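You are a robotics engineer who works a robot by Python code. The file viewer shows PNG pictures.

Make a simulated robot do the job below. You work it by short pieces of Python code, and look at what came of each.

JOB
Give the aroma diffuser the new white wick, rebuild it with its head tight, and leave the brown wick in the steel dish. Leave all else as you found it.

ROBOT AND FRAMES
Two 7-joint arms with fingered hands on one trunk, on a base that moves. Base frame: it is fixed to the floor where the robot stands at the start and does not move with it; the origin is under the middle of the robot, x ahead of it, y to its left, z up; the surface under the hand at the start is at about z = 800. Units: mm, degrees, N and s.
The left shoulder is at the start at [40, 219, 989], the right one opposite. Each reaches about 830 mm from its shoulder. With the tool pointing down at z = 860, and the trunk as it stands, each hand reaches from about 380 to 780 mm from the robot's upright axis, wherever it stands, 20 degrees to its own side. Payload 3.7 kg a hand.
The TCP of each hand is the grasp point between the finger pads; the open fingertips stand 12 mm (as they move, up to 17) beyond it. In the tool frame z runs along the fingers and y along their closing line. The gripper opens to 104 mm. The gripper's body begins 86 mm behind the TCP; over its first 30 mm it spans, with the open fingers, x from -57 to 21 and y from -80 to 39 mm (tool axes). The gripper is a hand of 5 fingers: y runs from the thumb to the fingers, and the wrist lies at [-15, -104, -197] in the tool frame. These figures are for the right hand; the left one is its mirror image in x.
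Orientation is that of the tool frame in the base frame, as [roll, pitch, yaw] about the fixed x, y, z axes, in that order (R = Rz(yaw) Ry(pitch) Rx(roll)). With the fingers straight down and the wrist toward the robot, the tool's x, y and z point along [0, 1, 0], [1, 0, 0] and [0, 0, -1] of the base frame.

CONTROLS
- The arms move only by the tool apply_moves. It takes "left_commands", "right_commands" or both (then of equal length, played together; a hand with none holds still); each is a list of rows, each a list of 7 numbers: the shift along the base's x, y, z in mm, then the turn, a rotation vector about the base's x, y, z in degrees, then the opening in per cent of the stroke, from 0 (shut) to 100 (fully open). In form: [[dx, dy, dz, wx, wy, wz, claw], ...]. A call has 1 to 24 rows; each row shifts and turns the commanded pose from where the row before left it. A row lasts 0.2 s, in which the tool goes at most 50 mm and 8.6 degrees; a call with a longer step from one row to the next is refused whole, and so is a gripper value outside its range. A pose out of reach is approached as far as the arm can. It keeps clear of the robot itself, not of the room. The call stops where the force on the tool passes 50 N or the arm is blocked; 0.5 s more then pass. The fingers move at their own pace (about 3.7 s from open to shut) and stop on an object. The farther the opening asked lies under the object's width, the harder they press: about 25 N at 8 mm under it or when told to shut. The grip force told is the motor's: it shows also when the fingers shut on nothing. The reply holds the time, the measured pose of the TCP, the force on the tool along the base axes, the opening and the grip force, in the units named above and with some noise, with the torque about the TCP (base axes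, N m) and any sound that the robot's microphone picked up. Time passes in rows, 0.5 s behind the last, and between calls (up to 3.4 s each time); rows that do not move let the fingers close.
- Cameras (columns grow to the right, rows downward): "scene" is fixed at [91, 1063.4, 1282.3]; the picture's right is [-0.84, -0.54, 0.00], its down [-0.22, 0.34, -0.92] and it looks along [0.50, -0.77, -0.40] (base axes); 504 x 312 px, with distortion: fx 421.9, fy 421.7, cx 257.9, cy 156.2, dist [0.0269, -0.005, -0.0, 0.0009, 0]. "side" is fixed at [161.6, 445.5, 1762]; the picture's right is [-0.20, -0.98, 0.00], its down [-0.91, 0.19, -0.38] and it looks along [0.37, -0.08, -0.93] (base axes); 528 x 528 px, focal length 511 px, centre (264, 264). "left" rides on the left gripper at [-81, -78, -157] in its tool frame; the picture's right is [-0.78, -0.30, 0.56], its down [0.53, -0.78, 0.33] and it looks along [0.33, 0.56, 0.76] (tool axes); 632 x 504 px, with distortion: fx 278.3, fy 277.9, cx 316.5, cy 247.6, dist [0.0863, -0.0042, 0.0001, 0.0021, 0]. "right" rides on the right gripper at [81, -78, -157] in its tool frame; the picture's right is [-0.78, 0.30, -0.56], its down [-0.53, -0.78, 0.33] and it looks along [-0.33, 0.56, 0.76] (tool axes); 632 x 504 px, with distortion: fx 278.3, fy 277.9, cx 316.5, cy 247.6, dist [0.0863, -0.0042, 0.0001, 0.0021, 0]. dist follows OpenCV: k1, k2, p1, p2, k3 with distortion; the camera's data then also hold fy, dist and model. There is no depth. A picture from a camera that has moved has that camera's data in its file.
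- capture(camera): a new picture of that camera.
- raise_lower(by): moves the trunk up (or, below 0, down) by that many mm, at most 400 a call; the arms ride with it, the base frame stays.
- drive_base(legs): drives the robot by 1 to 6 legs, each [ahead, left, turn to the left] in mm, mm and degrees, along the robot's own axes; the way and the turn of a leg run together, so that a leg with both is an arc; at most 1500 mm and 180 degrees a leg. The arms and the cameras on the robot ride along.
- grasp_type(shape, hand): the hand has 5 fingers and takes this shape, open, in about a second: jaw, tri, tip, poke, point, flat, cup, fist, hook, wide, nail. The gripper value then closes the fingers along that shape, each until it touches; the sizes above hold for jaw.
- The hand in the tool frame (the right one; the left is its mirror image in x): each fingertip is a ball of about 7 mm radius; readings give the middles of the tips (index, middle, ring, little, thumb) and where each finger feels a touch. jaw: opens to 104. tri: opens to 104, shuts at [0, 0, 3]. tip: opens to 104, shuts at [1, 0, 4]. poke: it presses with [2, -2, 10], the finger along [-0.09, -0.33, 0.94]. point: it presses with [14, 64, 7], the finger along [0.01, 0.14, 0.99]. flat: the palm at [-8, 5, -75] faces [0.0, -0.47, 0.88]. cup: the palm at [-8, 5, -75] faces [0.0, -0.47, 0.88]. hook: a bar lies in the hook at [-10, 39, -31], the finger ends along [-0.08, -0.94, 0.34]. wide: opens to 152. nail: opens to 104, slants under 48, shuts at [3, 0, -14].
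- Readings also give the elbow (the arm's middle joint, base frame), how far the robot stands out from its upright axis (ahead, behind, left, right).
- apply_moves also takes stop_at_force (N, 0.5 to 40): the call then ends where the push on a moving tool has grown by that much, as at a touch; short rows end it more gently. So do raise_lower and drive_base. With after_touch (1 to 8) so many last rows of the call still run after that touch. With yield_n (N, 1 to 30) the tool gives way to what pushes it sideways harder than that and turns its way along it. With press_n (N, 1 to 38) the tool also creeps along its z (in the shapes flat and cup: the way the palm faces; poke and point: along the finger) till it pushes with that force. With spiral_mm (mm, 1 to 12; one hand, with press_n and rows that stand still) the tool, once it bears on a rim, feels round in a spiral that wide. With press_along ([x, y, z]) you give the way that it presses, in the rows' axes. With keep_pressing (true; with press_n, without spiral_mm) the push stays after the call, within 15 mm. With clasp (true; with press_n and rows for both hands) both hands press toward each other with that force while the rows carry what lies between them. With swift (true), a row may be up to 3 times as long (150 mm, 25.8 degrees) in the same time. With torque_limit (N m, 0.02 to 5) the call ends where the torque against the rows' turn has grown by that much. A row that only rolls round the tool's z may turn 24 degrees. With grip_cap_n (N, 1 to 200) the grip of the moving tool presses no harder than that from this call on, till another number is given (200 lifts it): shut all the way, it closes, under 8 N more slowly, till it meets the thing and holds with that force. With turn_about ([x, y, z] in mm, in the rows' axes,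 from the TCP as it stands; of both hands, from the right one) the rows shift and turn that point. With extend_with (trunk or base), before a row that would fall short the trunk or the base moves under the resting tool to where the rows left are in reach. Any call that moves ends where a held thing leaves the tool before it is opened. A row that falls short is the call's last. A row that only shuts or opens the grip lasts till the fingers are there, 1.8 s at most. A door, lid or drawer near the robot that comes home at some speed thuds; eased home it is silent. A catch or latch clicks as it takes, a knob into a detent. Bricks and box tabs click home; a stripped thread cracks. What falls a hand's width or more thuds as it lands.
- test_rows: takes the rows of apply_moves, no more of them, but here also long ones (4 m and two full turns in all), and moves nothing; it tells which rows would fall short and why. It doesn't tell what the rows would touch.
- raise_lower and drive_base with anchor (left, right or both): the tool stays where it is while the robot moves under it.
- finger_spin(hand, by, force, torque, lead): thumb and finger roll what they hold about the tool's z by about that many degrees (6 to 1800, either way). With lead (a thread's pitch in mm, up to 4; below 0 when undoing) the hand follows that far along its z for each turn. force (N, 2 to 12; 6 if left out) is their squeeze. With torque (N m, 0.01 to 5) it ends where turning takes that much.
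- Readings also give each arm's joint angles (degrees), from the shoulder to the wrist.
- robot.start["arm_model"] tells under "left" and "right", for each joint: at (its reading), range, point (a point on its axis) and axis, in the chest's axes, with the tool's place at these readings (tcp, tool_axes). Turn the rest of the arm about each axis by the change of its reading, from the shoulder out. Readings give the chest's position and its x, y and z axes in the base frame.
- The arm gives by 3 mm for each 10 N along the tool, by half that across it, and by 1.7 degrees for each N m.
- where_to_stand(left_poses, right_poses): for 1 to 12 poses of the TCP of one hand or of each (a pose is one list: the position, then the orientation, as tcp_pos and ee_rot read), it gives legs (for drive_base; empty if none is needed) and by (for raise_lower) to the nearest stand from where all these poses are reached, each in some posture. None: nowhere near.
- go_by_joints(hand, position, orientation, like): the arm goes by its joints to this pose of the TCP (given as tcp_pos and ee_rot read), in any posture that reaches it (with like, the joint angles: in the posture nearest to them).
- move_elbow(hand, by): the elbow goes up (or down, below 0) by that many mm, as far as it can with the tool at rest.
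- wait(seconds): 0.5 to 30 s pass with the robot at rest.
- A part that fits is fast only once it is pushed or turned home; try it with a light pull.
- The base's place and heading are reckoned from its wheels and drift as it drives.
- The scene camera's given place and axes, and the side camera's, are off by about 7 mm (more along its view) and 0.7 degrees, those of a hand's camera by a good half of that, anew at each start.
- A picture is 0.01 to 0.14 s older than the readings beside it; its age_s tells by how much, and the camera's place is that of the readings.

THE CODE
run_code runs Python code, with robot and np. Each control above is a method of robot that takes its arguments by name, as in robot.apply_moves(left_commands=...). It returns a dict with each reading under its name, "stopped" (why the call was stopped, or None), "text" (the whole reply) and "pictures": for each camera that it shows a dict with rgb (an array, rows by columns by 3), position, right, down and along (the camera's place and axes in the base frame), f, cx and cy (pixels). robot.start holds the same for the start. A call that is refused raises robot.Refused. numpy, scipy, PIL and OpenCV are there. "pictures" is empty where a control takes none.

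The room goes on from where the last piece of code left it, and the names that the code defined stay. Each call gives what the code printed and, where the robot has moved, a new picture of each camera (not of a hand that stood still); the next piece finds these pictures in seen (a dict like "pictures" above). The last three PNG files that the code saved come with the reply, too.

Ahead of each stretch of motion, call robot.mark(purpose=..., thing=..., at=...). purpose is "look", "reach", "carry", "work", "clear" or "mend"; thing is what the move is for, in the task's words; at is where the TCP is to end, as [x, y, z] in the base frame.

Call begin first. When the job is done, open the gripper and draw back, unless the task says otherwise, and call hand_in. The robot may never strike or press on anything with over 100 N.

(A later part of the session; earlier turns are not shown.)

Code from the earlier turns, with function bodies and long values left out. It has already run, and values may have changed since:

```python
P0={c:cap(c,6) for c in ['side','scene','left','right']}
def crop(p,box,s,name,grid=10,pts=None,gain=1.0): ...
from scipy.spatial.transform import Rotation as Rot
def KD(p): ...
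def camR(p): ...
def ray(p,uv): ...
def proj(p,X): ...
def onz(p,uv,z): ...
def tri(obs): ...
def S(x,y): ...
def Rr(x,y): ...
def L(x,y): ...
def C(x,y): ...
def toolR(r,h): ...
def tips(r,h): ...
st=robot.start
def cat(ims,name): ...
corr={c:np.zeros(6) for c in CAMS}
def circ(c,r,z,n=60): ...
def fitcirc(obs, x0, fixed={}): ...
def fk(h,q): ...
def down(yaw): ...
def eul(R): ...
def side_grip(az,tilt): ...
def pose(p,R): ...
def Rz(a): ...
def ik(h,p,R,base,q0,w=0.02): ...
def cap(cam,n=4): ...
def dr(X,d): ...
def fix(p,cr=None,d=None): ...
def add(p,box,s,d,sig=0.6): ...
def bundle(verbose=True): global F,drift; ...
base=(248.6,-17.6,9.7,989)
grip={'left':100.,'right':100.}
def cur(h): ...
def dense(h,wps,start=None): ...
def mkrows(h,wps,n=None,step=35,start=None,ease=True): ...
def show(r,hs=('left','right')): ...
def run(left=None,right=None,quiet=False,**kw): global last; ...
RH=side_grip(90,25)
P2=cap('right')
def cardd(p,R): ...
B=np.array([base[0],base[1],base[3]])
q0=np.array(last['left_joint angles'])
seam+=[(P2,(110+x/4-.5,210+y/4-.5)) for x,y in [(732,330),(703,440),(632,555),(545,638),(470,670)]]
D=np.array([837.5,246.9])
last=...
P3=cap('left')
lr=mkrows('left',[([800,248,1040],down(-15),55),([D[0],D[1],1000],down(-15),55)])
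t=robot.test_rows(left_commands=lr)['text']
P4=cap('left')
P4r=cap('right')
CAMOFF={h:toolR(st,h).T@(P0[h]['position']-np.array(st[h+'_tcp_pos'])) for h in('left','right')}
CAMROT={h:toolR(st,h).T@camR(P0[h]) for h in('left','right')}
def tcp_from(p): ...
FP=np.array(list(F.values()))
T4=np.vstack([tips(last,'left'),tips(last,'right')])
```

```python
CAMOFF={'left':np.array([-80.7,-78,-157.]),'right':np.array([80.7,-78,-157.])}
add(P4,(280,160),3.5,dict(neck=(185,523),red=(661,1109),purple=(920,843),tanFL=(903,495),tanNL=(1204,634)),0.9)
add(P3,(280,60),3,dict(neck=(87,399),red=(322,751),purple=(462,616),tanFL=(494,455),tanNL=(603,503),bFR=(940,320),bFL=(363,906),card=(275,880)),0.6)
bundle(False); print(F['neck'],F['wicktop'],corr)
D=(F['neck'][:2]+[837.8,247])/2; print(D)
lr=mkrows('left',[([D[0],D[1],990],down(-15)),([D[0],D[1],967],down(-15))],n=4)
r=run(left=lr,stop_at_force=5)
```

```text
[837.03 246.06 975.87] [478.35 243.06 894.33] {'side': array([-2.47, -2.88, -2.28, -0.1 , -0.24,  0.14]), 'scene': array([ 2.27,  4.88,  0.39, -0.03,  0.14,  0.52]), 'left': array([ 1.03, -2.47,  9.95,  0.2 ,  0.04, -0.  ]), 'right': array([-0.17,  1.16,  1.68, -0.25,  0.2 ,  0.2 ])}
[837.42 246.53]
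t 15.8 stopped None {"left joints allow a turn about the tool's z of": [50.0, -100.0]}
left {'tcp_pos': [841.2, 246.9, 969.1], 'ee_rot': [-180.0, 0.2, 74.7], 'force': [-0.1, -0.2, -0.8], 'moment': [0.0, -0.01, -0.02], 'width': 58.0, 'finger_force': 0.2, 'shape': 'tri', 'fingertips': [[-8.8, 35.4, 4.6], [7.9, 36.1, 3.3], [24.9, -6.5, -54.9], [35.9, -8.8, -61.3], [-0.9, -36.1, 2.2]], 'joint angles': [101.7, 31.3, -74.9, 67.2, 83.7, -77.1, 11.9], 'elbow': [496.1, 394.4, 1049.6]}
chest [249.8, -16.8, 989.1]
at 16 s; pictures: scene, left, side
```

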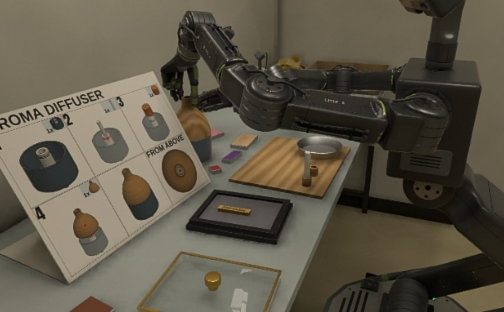

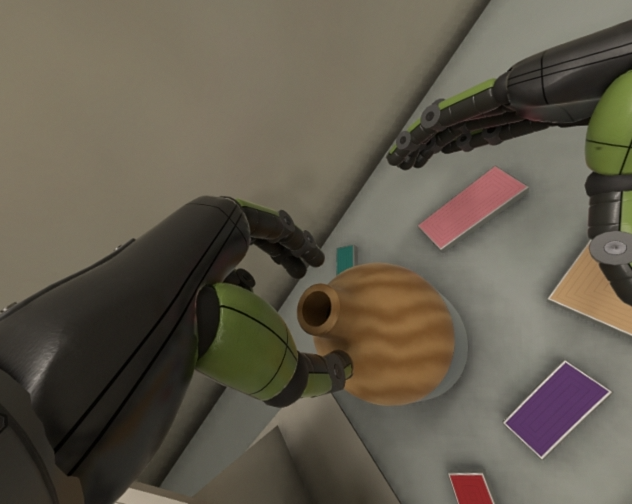

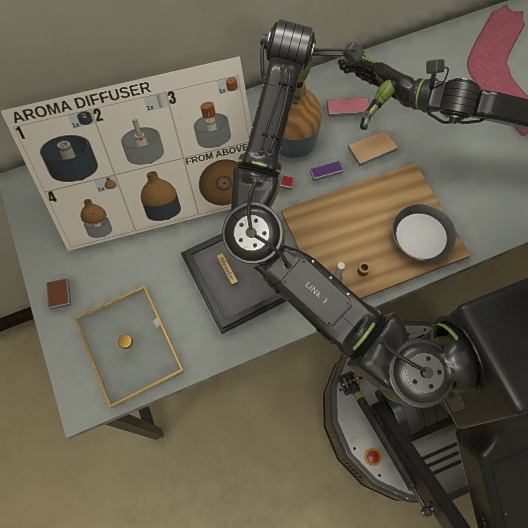

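```python
cmd={'left':(np.array([841.3,247.5,969.2]),down(-15.3)),'right':(np.array([837,140,909.]),RH)}
def meas(h): return np.array(last[h+'_tcp_pos'],float),toolR(last,h)
def cur(h): return cmd[h]
def run(left=None,right=None,quiet=False,**kw):
    global last
    a={}
    if left is not None: a['left_commands']=[[float(x) for x in w] for w in left]
    if right is not None: a['right_commands']=[[float(x) for x in w] for w in right]
    r=robot.apply_moves(**a,**kw); last=r
    hs=[]
    for h,rows in(('left',left),('right',right)):
        if rows is None: continue
        hs.append(h); grip[h]=rows[-1][6]; p,R=cmd[h]
        for w in rows: p=p+np.array(w[:3]); R=Rot.from_rotvec(w[3:6],degrees=True).as_matrix()@R
        cmd[h]=(p,R)
        if r['stopped'] or any(k in kw for k in('press_n','yield_n','turn_about')): cmd[h]=meas(h)
    if not quiet:
        show(r,hs); print('cmd',{h:cmd[h][0] for h in hs})
    return r
def still(g,n=1): return [[0,0,0,0,0,0,g]]*n
lr=mkrows('left',[([836.7,247,967],down(-15),42)],n=2)+still(42,1)+still(0,1)+still(0,4)
r=run(left=lr,grip_cap_n=14)
P5r=cap('right'); P5=cap('left')
crop(P5r,(60,160,360,420),4,'a.png',20,proj(fix(P5r),np.vstack([tips(last,'left'),circ(D,15.7,975.8)])),1.3)
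```

```text
t 18.8 stopped None {"left joints allow a turn about the tool's z of": [50.0, -110.0]}
left {'tcp_pos': [837.3, 248.6, 966.4], 'ee_rot': [-180.0, 0.2, 74.7], 'force': [0.0, -0.4, -0.6], 'mean force': [0.34, -0.21, 0.1], 'moment': [-0.03, -0.01, 0.02], 'width': 25.7, 'finger_force': 12.0, 'shape': 'tri', 'fingertips': [[-8.6, 19.6, 4.0], [9.3, 17.0, 3.2], [24.7, -6.3, -64.0], [37.1, -6.4, -69.7], [-0.1, -22.2, 2.8]], 'touch': [[-7.1, 15.3, 4.1], [6.8, 13.2, 4.1], None, None, [-0.4, -17.0, 2.4]], 'joint angles': [101.5, 32.3, -74.8, 69.0, 83.6, -77.1, 12.6], 'elbow': [494.5, 400.5, 1051.2]}
chest [249.9, -16.8, 989.1]
cmd {'left': array([836.7, 247. , 967. ])}
at 19 s; pictures: scene, left, side, a.png
```

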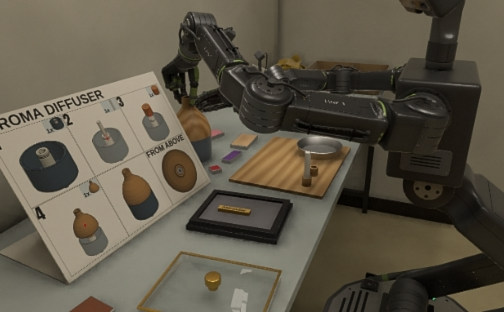

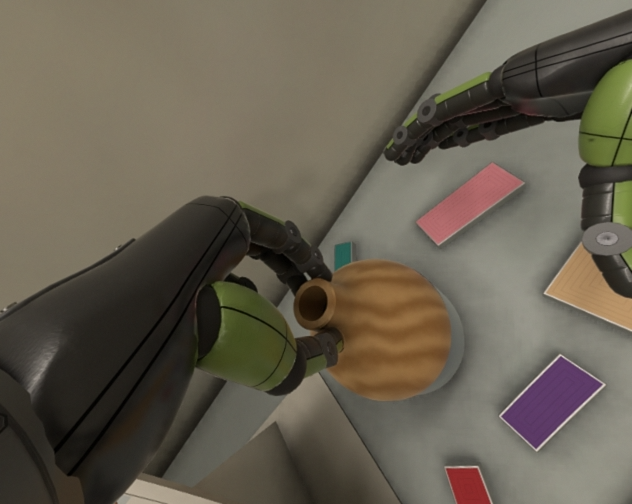

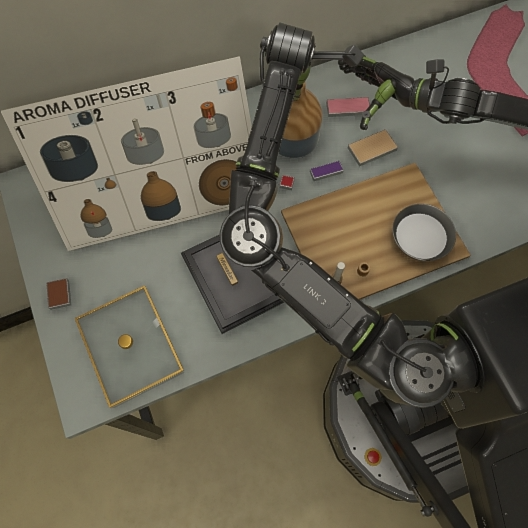

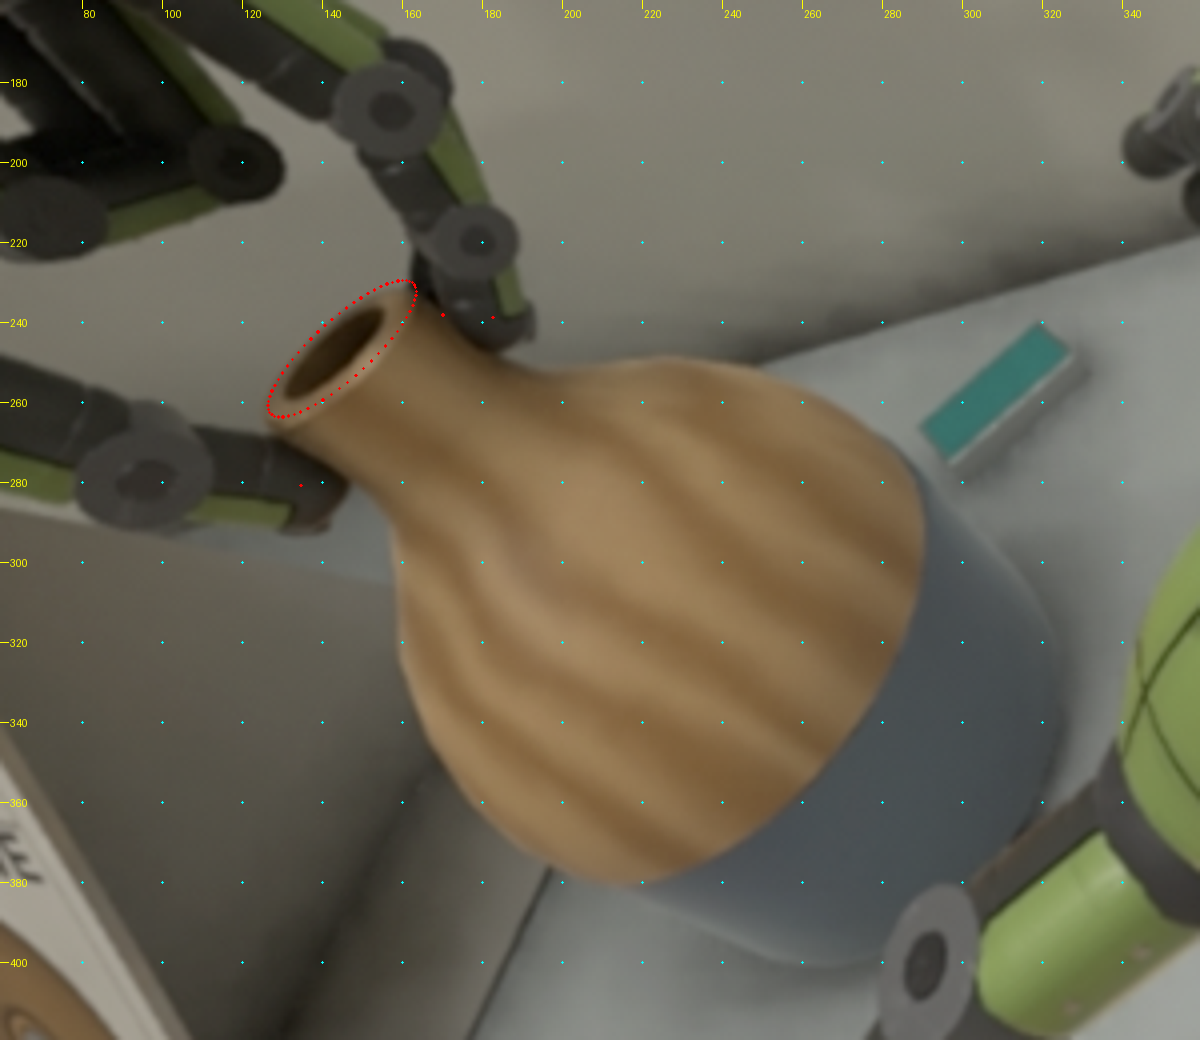

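```python
cover_grasp=meas('left')
robot.mark(purpose='carry',thing='diffuser cover',at=[610,230,903])
r=run(left=[[0,0,4,0,0,0,0],[0,0,8,0,0,0,0],[0,0,8,0,0,0,0]],stop_at_force=4)
if r['stopped'] is None and r['left_force'][2]>-2.5:
    r=run(left=[[0,0,12,0,0,0,0],[0,0,20,0,0,0,0],[0,0,20,0,0,0,0],[0,0,10,0,0,0,0]])
P6r=cap('right'); P6s=cap('scene')
crop(P6r,(0,120,360,440),3.5,'a.png',20,None,1.3)
crop(P6s,(150,40,260,170),7,'b.png',20,None,1.3)
```

```text
t 20.0 stopped None {"left joints allow a turn about the tool's z of": [50.0, -100.0]}
left {'tcp_pos': [836.1, 246.5, 987.2], 'ee_rot': [-180.0, 0.2, 74.7], 'force': [0.0, -0.2, -2.2], 'moment': [0.0, 0.04, 0.06], 'width': 24.4, 'finger_force': 14.1, 'shape': 'tri', 'fingertips': [[-7.5, 18.9, 4.7], [9.3, 17.0, 3.2], [26.0, -4.6, -65.9], [37.2, -5.4, -69.3], [-0.1, -22.2, 2.8]], 'touch': [[-6.6, 15.1, 3.7], [5.9, 12.5, 4.1], None, None, [-0.4, -17.1, 3.6]], 'joint angles': [104.2, 31.1, -75.7, 66.4, 85.4, -78.3, 11.7], 'elbow': [490.7, 393.4, 1063.4]}
chest [249.8, -16.8, 988.9]
cmd {'left': array([836.7, 247. , 987. ])}
t 21.2 stopped None {"left joints allow a turn about the tool's z of": [30.0, -90.0]}
left {'tcp_pos': [834.5, 248.6, 1047.5], 'ee_rot': [-180.0, 0.2, 74.7], 'force': [-0.2, 0.0, -1.6], 'moment': [0.01, 0.03, 0.0], 'width': 24.4, 'finger_force': 14.0, 'shape': 'tri', 'fingertips': [[-7.5, 18.9, 4.7], [9.3, 17.0, 3.2], [26.0, -4.6, -65.9], [37.2, -5.4, -69.3], [-0.1, -22.2, 2.8]], 'touch': [[-6.6, 14.2, 4.9], [5.7, 12.8, 4.6], None, None, [0.2, -16.7, 3.1]], 'joint angles': [110.2, 26.2, -73.2, 56.2, 86.8, -84.5, 7.1], 'elbow': [499.8, 370.1, 1096.7]}
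chest [249.9, -16.9, 988.9]
cmd {'left': array([ 836.7,  247. , 1049. ])}
at 21 s; pictures: scene, left, side, a.png, b.png
```

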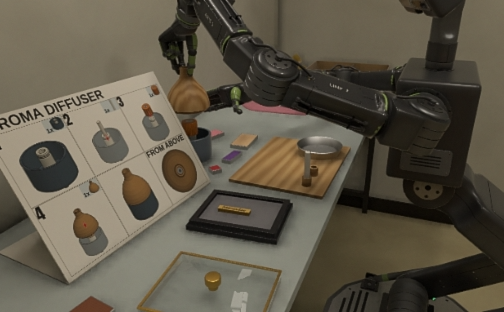

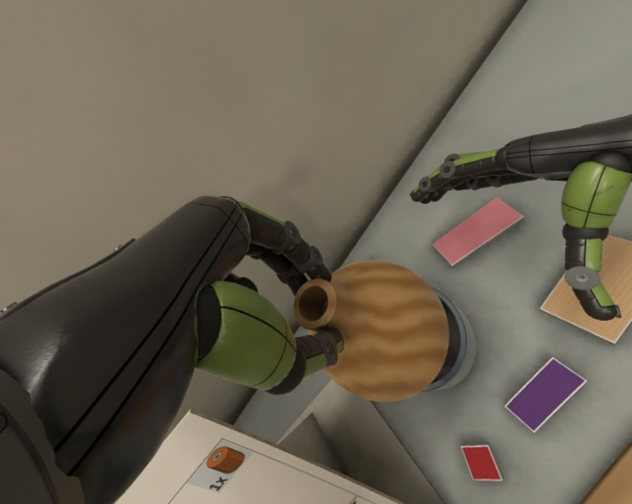

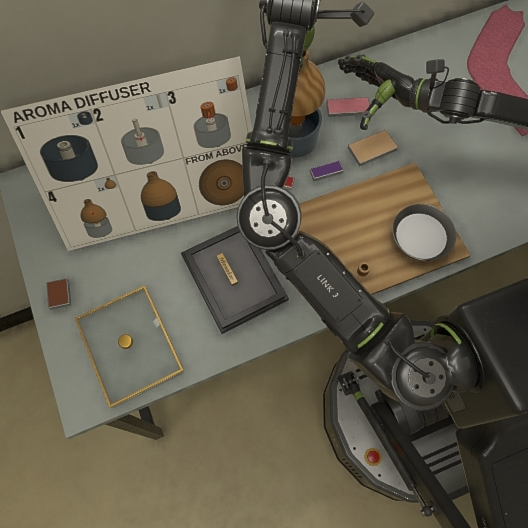

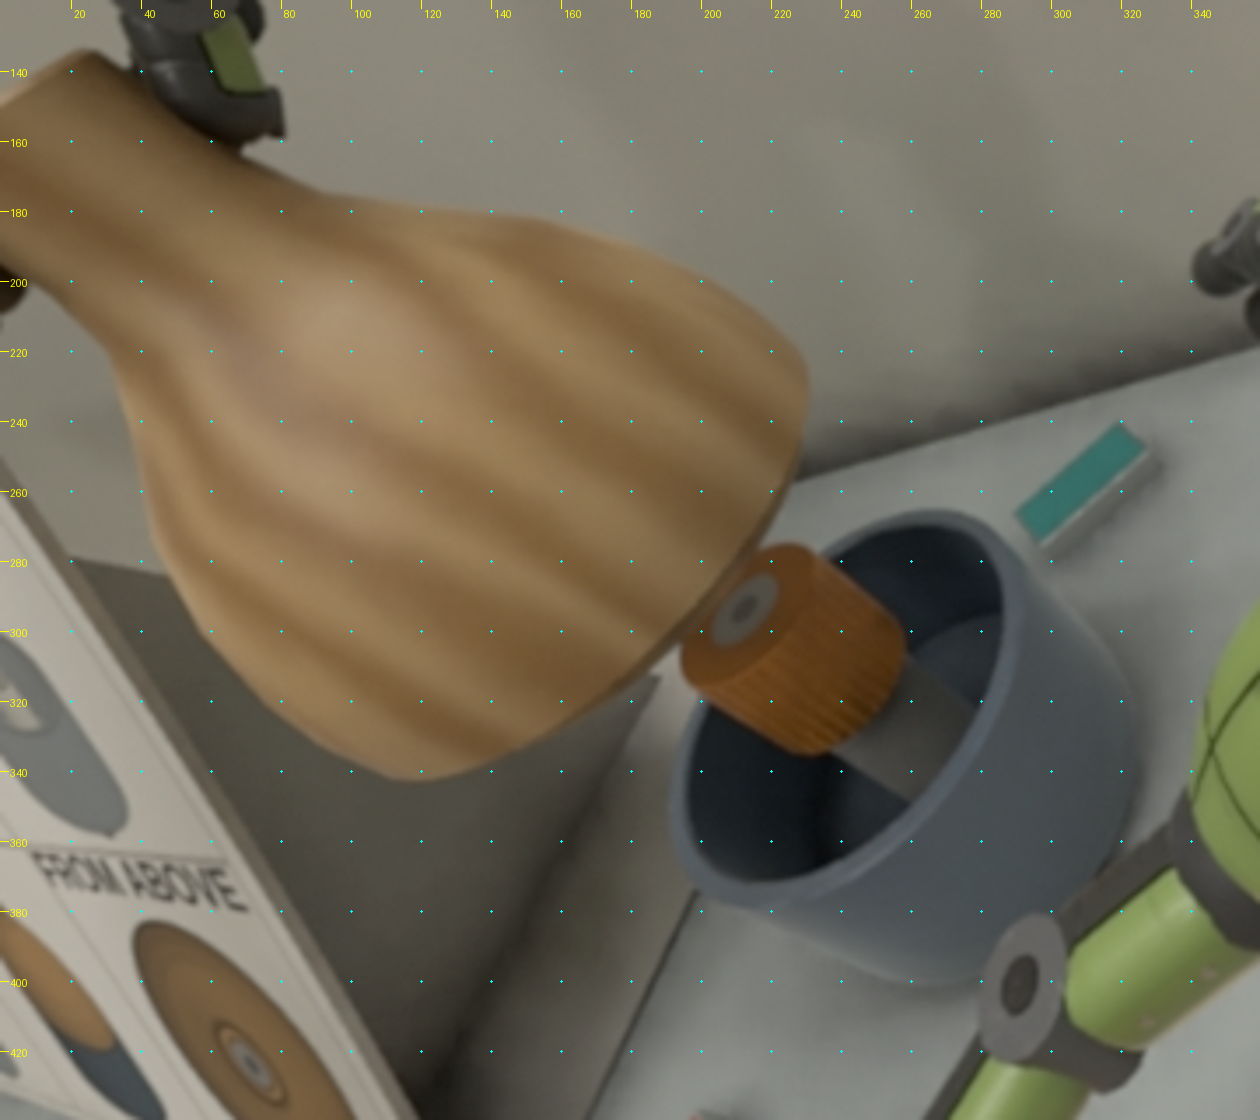

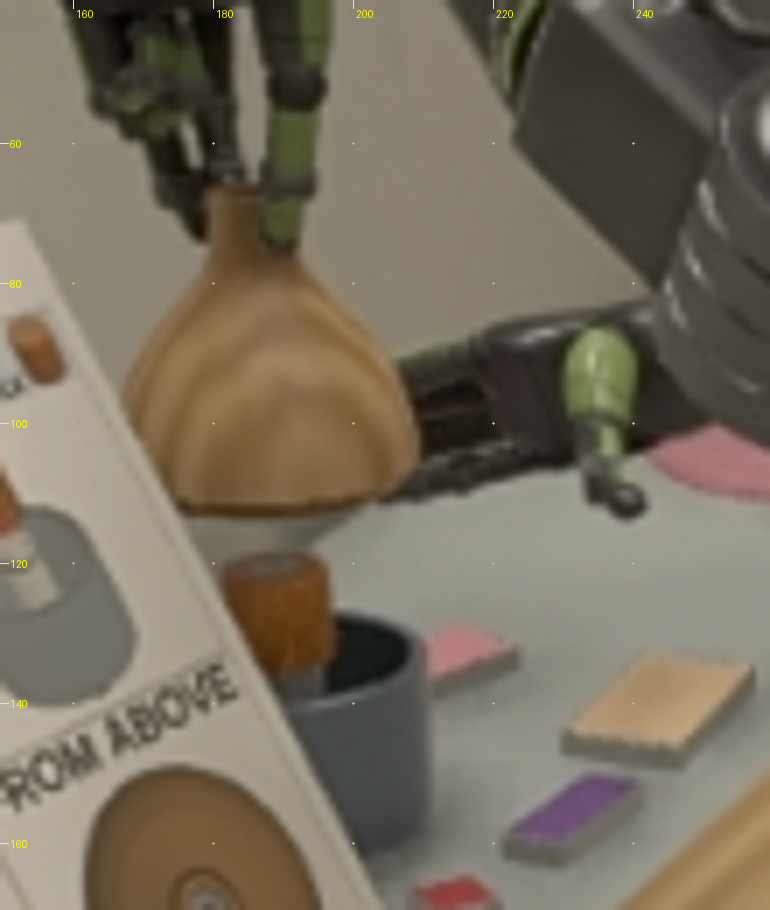

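```python
def U(box,s,pts): return [(box[0]+x/s-.5,box[1]+y/s-.5) for x,y in pts]
print('head top',tri([(fix(P6r),U((0,120),3.5,[(744,609)])[0]),(fix(P6s),U((150,40),7,[(275,565)])[0])]))
print('head top circ',fitcirc([(P6r,u) for u in U((0,120),3.5,[(790,543),(812,565),(790,625),(740,672),(700,686),(681,655)])],[D[0],D[1],917,21],{0:D[0],1:D[1]}))
print('head bot circ',fitcirc([(P6r,u) for u in U((0,120),3.5,[(906,645),(885,700),(845,740),(808,754)])],[D[0],D[1],877,21],{0:D[0],1:D[1]}))
print('rim in',fitcirc([(P6r,u) for u in U((0,120),3.5,[(930,525),(1004,610),(960,750),(860,850),(755,882),(686,800),(850,550)])],[D[0],D[1],870,53],{2:870}))
robot.mark(purpose='carry',thing='diffuser cover',at=[595,243,915])
lr=mkrows('left',[([720,245,1035],down(-23)),([610,243,975],down(-30)),([595,243,932],down(-30))],step=32)
t=robot.test_rows(left_commands=lr+[[0,0,-30,0,0,0,0]])['text']; print(t)
if t.startswith('every'):
    r=run(left=lr)
    P7=cap('left'); P7r=cap('right')
    if r['stopped'] is None: r=run(left=[[0,0,-4,0,0,0,0]]*2+[[0,0,-2,0,0,0,0]]*11,stop_at_force=2.5)
```

```text
head top (array([836.76, 245.68, 909.23]), [array([0.1, 0.3]), array([-0.1, -0.1])])
head top circ (array([837.42, 246.53, 908.24,  20.18]), array([ 0.1,  0.1,  0.3,  0.2, -0.7,  0.3]))
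head bot circ (array([837.42, 246.53, 872.3 ,  21.94]), array([-0.2,  0. ,  0.1,  0.1]))
rim in (array([836.99, 246.49, 870.  ,  52.16]), array([-0.3,  0.1, -0.3,  0.2,  0.2, -0.4,  0.6]))
every row is in reach
left fingertips at the last pose, as now bent (base frame): [[607.0, 227.0, 898.0], [614.0, 243.0, 899.0], [605.0, 268.0, 968.0], [609.0, 278.0, 972.0], [576.0, 255.0, 899.0]]
t 23.8 stopped None {"left joints allow a turn about the tool's z of": [180.0, -170.0]}
left {'tcp_pos': [594.4, 243.0, 933.0], 'ee_rot': [179.8, 0.2, 59.9], 'force': [-0.1, 0.4, -1.8], 'moment': [-0.01, 0.04, -0.04], 'width': 24.6, 'finger_force': 14.1, 'shape': 'tri', 'fingertips': [[-7.5, 18.9, 4.7], [9.3, 17.0, 3.2], [26.0, -4.6, -65.9], [37.2, -5.4, -69.3], [-0.1, -22.2, 2.8]], 'touch': [[-7.5, 14.8, 3.9], [6.1, 12.8, 4.8], None, None, [-0.4, -17.0, 3.1]], 'joint angles': [97.3, 68.2, -66.6, 125.9, 97.4, -77.7, 21.4], 'elbow': [332.5, 511.2, 1011.9]}
chest [249.1, -16.8, 987.3]
cmd {'left': array([595., 243., 932.])}
t 26.2 stopped stopped in row 10 (left hand): the force on the tool changed by as much as was asked; the commanded pose now lies on the row's line, as far along as the tool got {"left joints allow a turn about the tool's z of": [190.0, -170.0], 'stopped in row 10 (left hand)': "the force on the tool changed by as much as was asked; the commanded pose now lies on the row's line, as far along as the tool got"}
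left {'tcp_pos': [594.7, 242.2, 913.5], 'ee_rot': [179.9, 0.3, 59.9], 'force': [0.8, -0.2, 0.5], 'moment': [0.01, 0.02, 0.02], 'width': 24.6, 'finger_force': 14.2, 'shape': 'tri', 'fingertips': [[-7.5, 18.9, 4.7], [9.3, 17.0, 3.2], [26.0, -4.6, -65.9], [37.2, -5.4, -69.3], [-0.1, -22.2, 2.8]], 'touch': [[-6.5, 15.6, 4.4], [7.5, 11.8, 4.0], None, None, [-0.5, -17.5, 3.0]], 'joint angles': [95.5, 69.7, -69.1, 127.7, 95.0, -74.4, 21.3], 'elbow': [324.6, 513.9, 1009.0]}
chest [248.8, -18.1, 988.8]
cmd {'left': array([594.7, 242.2, 913.5])}
at 26 s; pictures: scene, left, side
```

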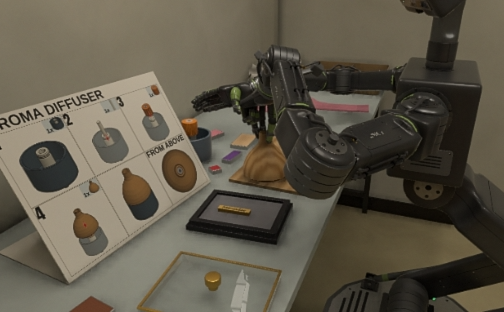

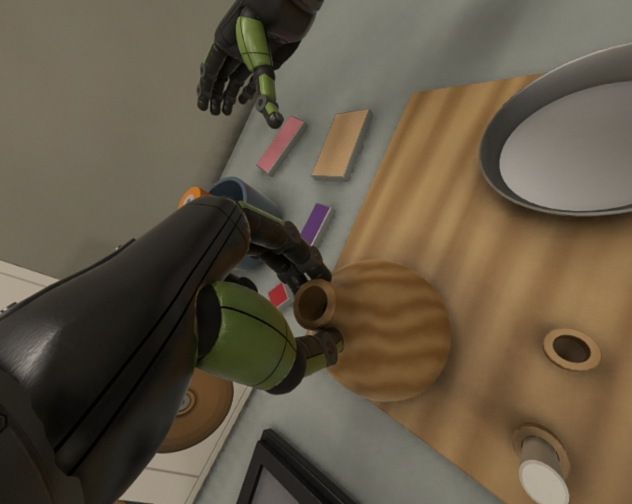

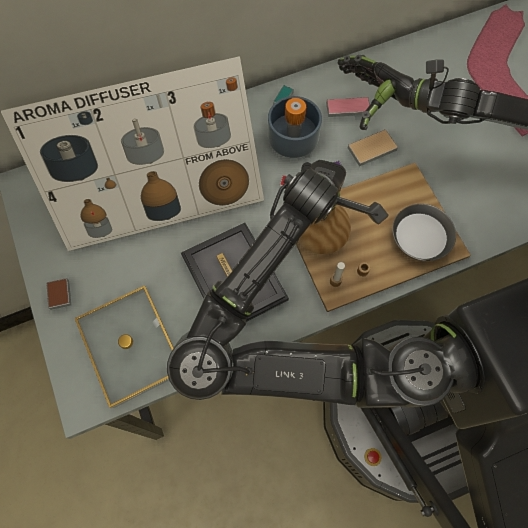

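```python
cover_down=meas('left')
P8=cap('left'); P8s=cap('side')
FP=np.array(list(F.values()))
crop(P8,(470,300,632,504),5,'a.png',20,proj(fix(P8),np.vstack([FP,circ(F['wicktop'],6.6,F['wicktop'][2],24)])),1.2)
crop(P7r,(170,250,340,410),6,'b.png',20,proj(fix(P7r),np.vstack([circ(D,21,908.5),circ(D,58,870),circ(D,58,806)])),1.3)
crop(P8s,(255,80,335,165),10,'c.png',20,proj(fix(P8s),np.vstack([circ(D,21,908.5),circ(D,58,870)])),1.3)
q,e,pts=ik('right',[837,249,857],RH,base,np.array(last['right_joint angles'])); print(q,e,pts[3],last['right_elbow'])
```

```text
[  71.8     9.1   -74.29   75.92 -149.41   35.05  -64.5 ] 0.004328078429447992 [ 628.06 -208.62  895.54] [624.7, -317.0, 931.4]
at 26 s; pictures: a.png, b.png, c.png
```

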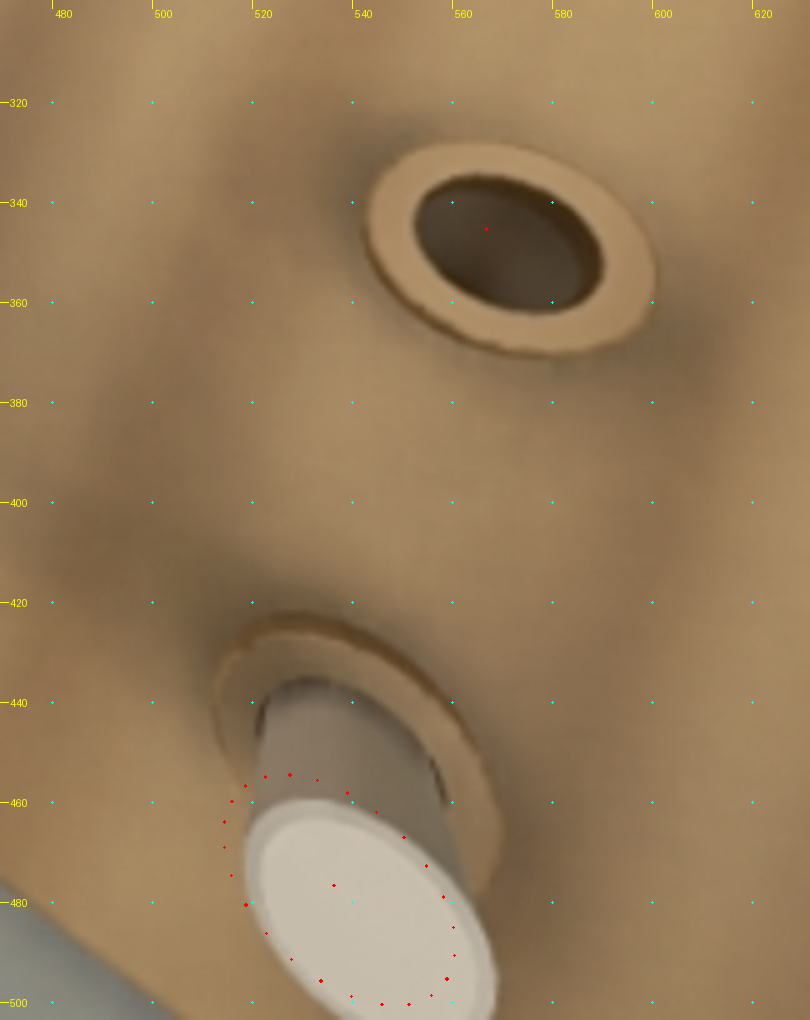

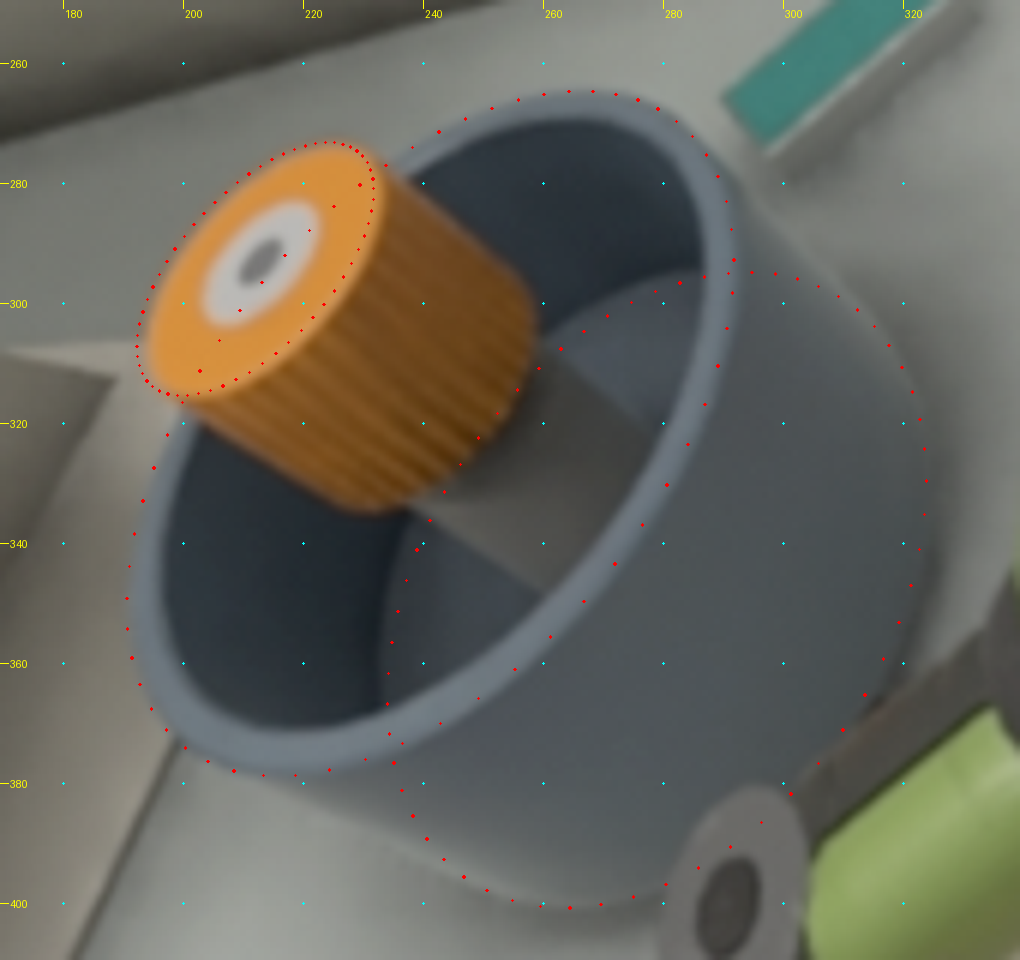

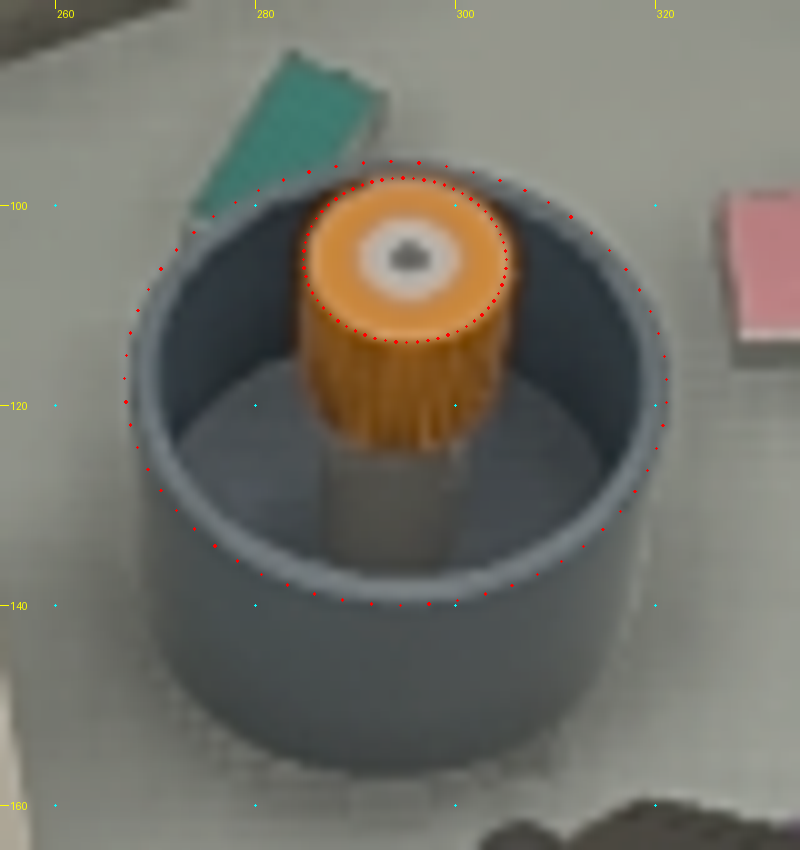

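```python
add(P8,(470,300),5,dict(sock=(509,244),wicktop=(369,922)),1.5)
add(P7r,(170,250),6,dict(head=(261,263)),0.6); add(P8s,(255,80),10,dict(head=(409,258)),0.4); add(P6s,(150,40),7,dict(head=(275,565)),0.6)
bundle()
robot.mark(purpose='clear',thing='diffuser cover',at=[600,243,965])
r=run(left=still(52,1)+[[0,0,15,0,0,0,52],[5,0,30,0,0,0,52]],quiet=True); print(r['left_width'],r['stopped'])
robot.mark(purpose='reach',thing='aroma diffuser tank',at=[837,248,857])
last=robot.move_elbow(hand='right',by=30); print(last['right_elbow'],last['stopped'])
last=robot.grasp_type(shape='tip',hand='left'); grip['left']=100.
show(last)
```

```text
side [-2.55 -2.03 -3.96 -0.05 -0.27  0.1 ]
scene [ 2.82  4.79 -1.97 -0.04  0.08  0.48]
left [ 0.44 -2.49 10.59  0.17  0.11 -0.03]
right [-0.46  1.14  1.22 -0.22  0.24  0.18]
drift [-3.51  0.53 -0.05]
bFL [657.9  314.59 806.79] [0.8  0.6  0.98]
bFR [713.55  -0.5  806.78] [0.9  0.82 1.02]
bNL [422.14 273.32 806.79] [0.72 0.71 1.  ]
bNR [476.93 -41.87 806.82] [1.05 1.14 1.03]
card [689.94 344.41 804.52] [0.72 0.63 0.85]
head [837.5  245.82 908.45] [0.74 0.86 0.77]
neck [837.09 246.41 976.02] [0.66 0.52 0.59]
purple [731.28 196.   812.89] [0.73 0.56 0.96]
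red [721.22 286.73 811.66] [0.66 0.55 0.73]
sock [487.23 184.61 831.95] [0.68 0.57 1.15]
tanFL [785.33 132.44 811.1 ] [0.66 0.54 0.88]
tanNL [733.46 120.16 811.2 ] [0.67 0.57 0.89]
wicktop [477.07 243.54 894.82] [0.63 0.53 0.9 ]
rms 0.6911678041537667 known [-0.18  0.7  -0.78 -0.62  0.82  0.21  0.51 -1.07 -0.17  0.39  0.63 -0.55 -1.56 -0.25 -0.52  0.02  0.3  -0.03  0.83 -0.03 -0.59 -0.7   0.96 -0.41  0.12 -0.08
  0.95  0.11  0.11 -1.62 -0.42  0.9  -0.74  0.57 -0.09  0.83]
54.4 None
[627.3, -320.4, 960.5] None
t 29.7 stopped None {}
left {'tcp_pos': [599.2, 243.3, 959.3], 'ee_rot': [179.8, 0.3, 59.9], 'force': [0.3, -0.5, 0.0], 'moment': [0.02, 0.02, 0.04], 'width': 99.3, 'finger_force': 0.1, 'shape': 'tip', 'fingertips': [[-1.1, 58.9, 2.0], [8.9, -3.7, -43.8], [25.7, -7.5, -54.6], [37.1, -8.1, -62.5], [0.2, -58.8, 1.8]], 'joint angles': [100.3, 65.8, -65.6, 122.3, 99.7, -80.8, 21.0], 'elbow': [343.4, 506.0, 1026.0]}
right {'tcp_pos': [836.1, 139.8, 909.5], 'ee_rot': [179.9, -65.1, 90.1], 'force': [0.0, 0.0, 1.1], 'moment': [0.01, 0.0, 0.01], 'width': 151.1, 'finger_force': 0.1, 'shape': 'wide', 'fingertips': [[5.7, 82.6, -13.5], [-11.1, 82.9, -13.4], [-28.4, 83.9, -16.4], [-45.6, 76.4, -36.5], [-0.3, -83.2, -14.8]], 'joint angles': [83.1, 30.1, -82.3, 93.9, -137.6, 32.9, -60.6], 'elbow': [627.3, -320.4, 960.5]}
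chest [248.7, -18.2, 988.8]
at 30 s; pictures: scene, left, side
```

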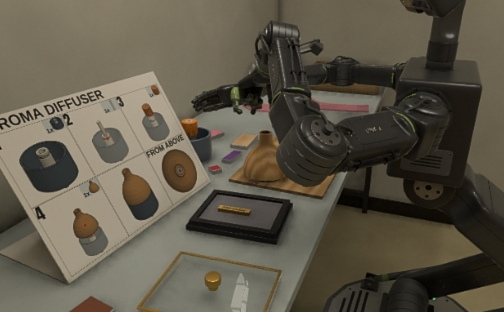

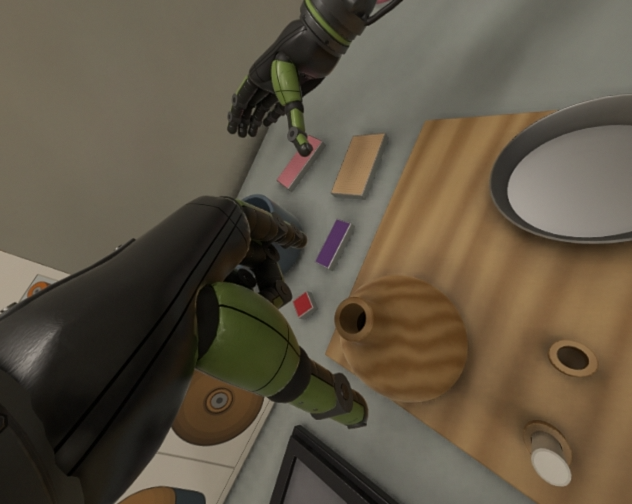

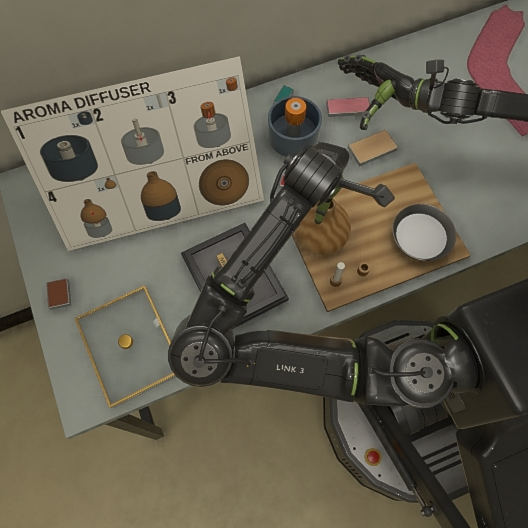

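```python
P9=cap('left')
D=np.array([837.4,246.2])
robot.mark(purpose='reach',thing='diffuser head and tank',at=[837.4,246.2,898])
lr=mkrows('left',[([720,244,975],down(-22),66),([D[0],D[1],950],down(-15),66)],n=10)
rr=mkrows('right',[([837.4,248,857],RH)],n=10)
t=robot.test_rows(left_commands=lr,right_commands=rr)['text']; print(t)
if t.startswith('every'): r=run(left=lr+still(66),right=rr+still(100))
```

```text
every row is in reach
left fingertips at the last pose, as now bent (base frame): [[895.0, 232.0, 947.0], [836.0, 257.0, 993.0], [838.0, 274.0, 1004.0], [840.0, 285.0, 1011.0], [781.0, 263.0, 948.0]]
right fingertips at the last pose, as now bent (base frame): [[920.0, 237.0, 869.0], [920.0, 231.0, 853.0], [921.0, 220.0, 839.0], [914.0, 195.0, 832.0], [754.0, 234.0, 864.0]]
t 32.4 stopped None {"left joints allow a turn about the tool's z of": [50.0, -110.0], "right joints allow a turn about the tool's z of": [90.0, -90.0]}
left {'tcp_pos': [837.1, 246.8, 949.3], 'ee_rot': [-179.6, 0.1, 75.1], 'force': [0.5, 1.1, -0.2], 'moment': [0.0, -0.02, -0.01], 'width': 72.3, 'finger_force': 0.0, 'shape': 'tip', 'fingertips': [[0.1, 40.9, 3.9], [8.8, -3.7, -47.2], [25.7, -7.5, -54.6], [37.6, -8.1, -61.2], [-1.1, -41.8, 2.6]], 'joint angles': [98.9, 32.8, -74.1, 70.7, 81.7, -76.2, 13.7], 'elbow': [493.2, 404.4, 1041.1]}
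right {'tcp_pos': [838.0, 246.9, 858.4], 'ee_rot': [-179.9, -65.1, 90.0], 'force': [-0.4, -3.9, 1.8], 'moment': [0.01, 0.08, 0.12], 'width': 151.1, 'finger_force': 0.0, 'shape': 'wide', 'fingertips': [[5.7, 82.6, -13.5], [-11.1, 82.9, -13.4], [-28.4, 83.9, -16.4], [-45.6, 76.4, -36.5], [-0.2, -84.0, -17.0]], 'touch': [None, None, None, None, [-0.9, -49.9, -33.3]], 'joint angles': [76.4, 10.9, -81.0, 76.9, -149.5, 32.5, -57.0], 'elbow': [631.8, -218.3, 918.2]}
chest [249.9, -19.5, 989.9]
cmd {'left': array([837.4, 246.2, 950. ]), 'right': array([837.4, 248. , 857. ])}
at 32 s; pictures: scene, right, left, side
```

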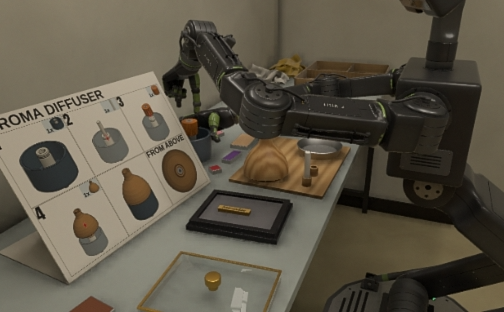

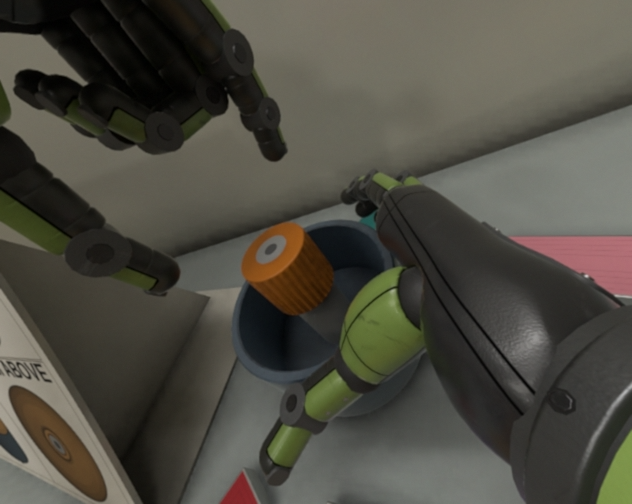

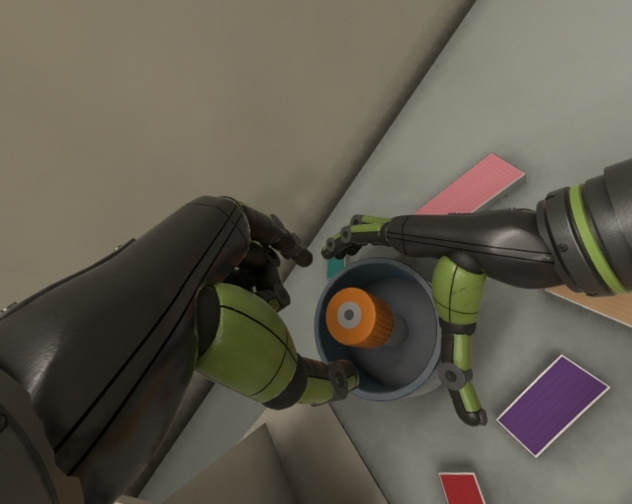

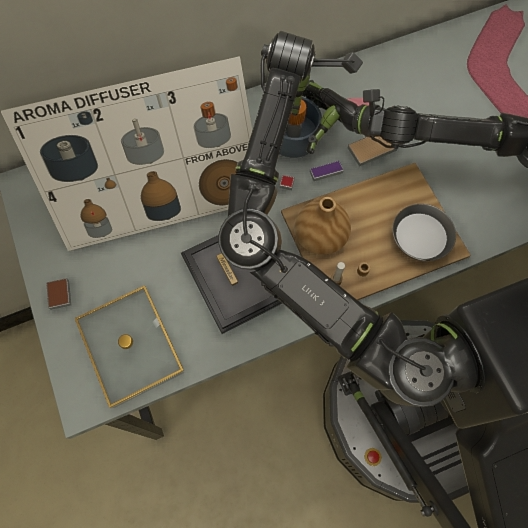

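```python
Pa=cap('left'); Par=cap('right'); Pas=cap('side')
T4=np.vstack([tips(last,'left'),tips(last,'right')])
pts=np.vstack([circ(D,21,908.5),circ(D,58,870),T4,F['red'],F['purple']])
crop(Pa,(280,190,580,500),4,'a.png',20,proj(fix(Pa),pts),1.3)
crop(Par,(200,160,460,500),3.5,'b.png',20,proj(fix(Par),pts),1.3)
crop(Pas,(255,70,355,175),9,'c.png',20,proj(fix(Pas),pts),1.3)
```

```text
at 32 s; pictures: a.png, b.png, c.png
```

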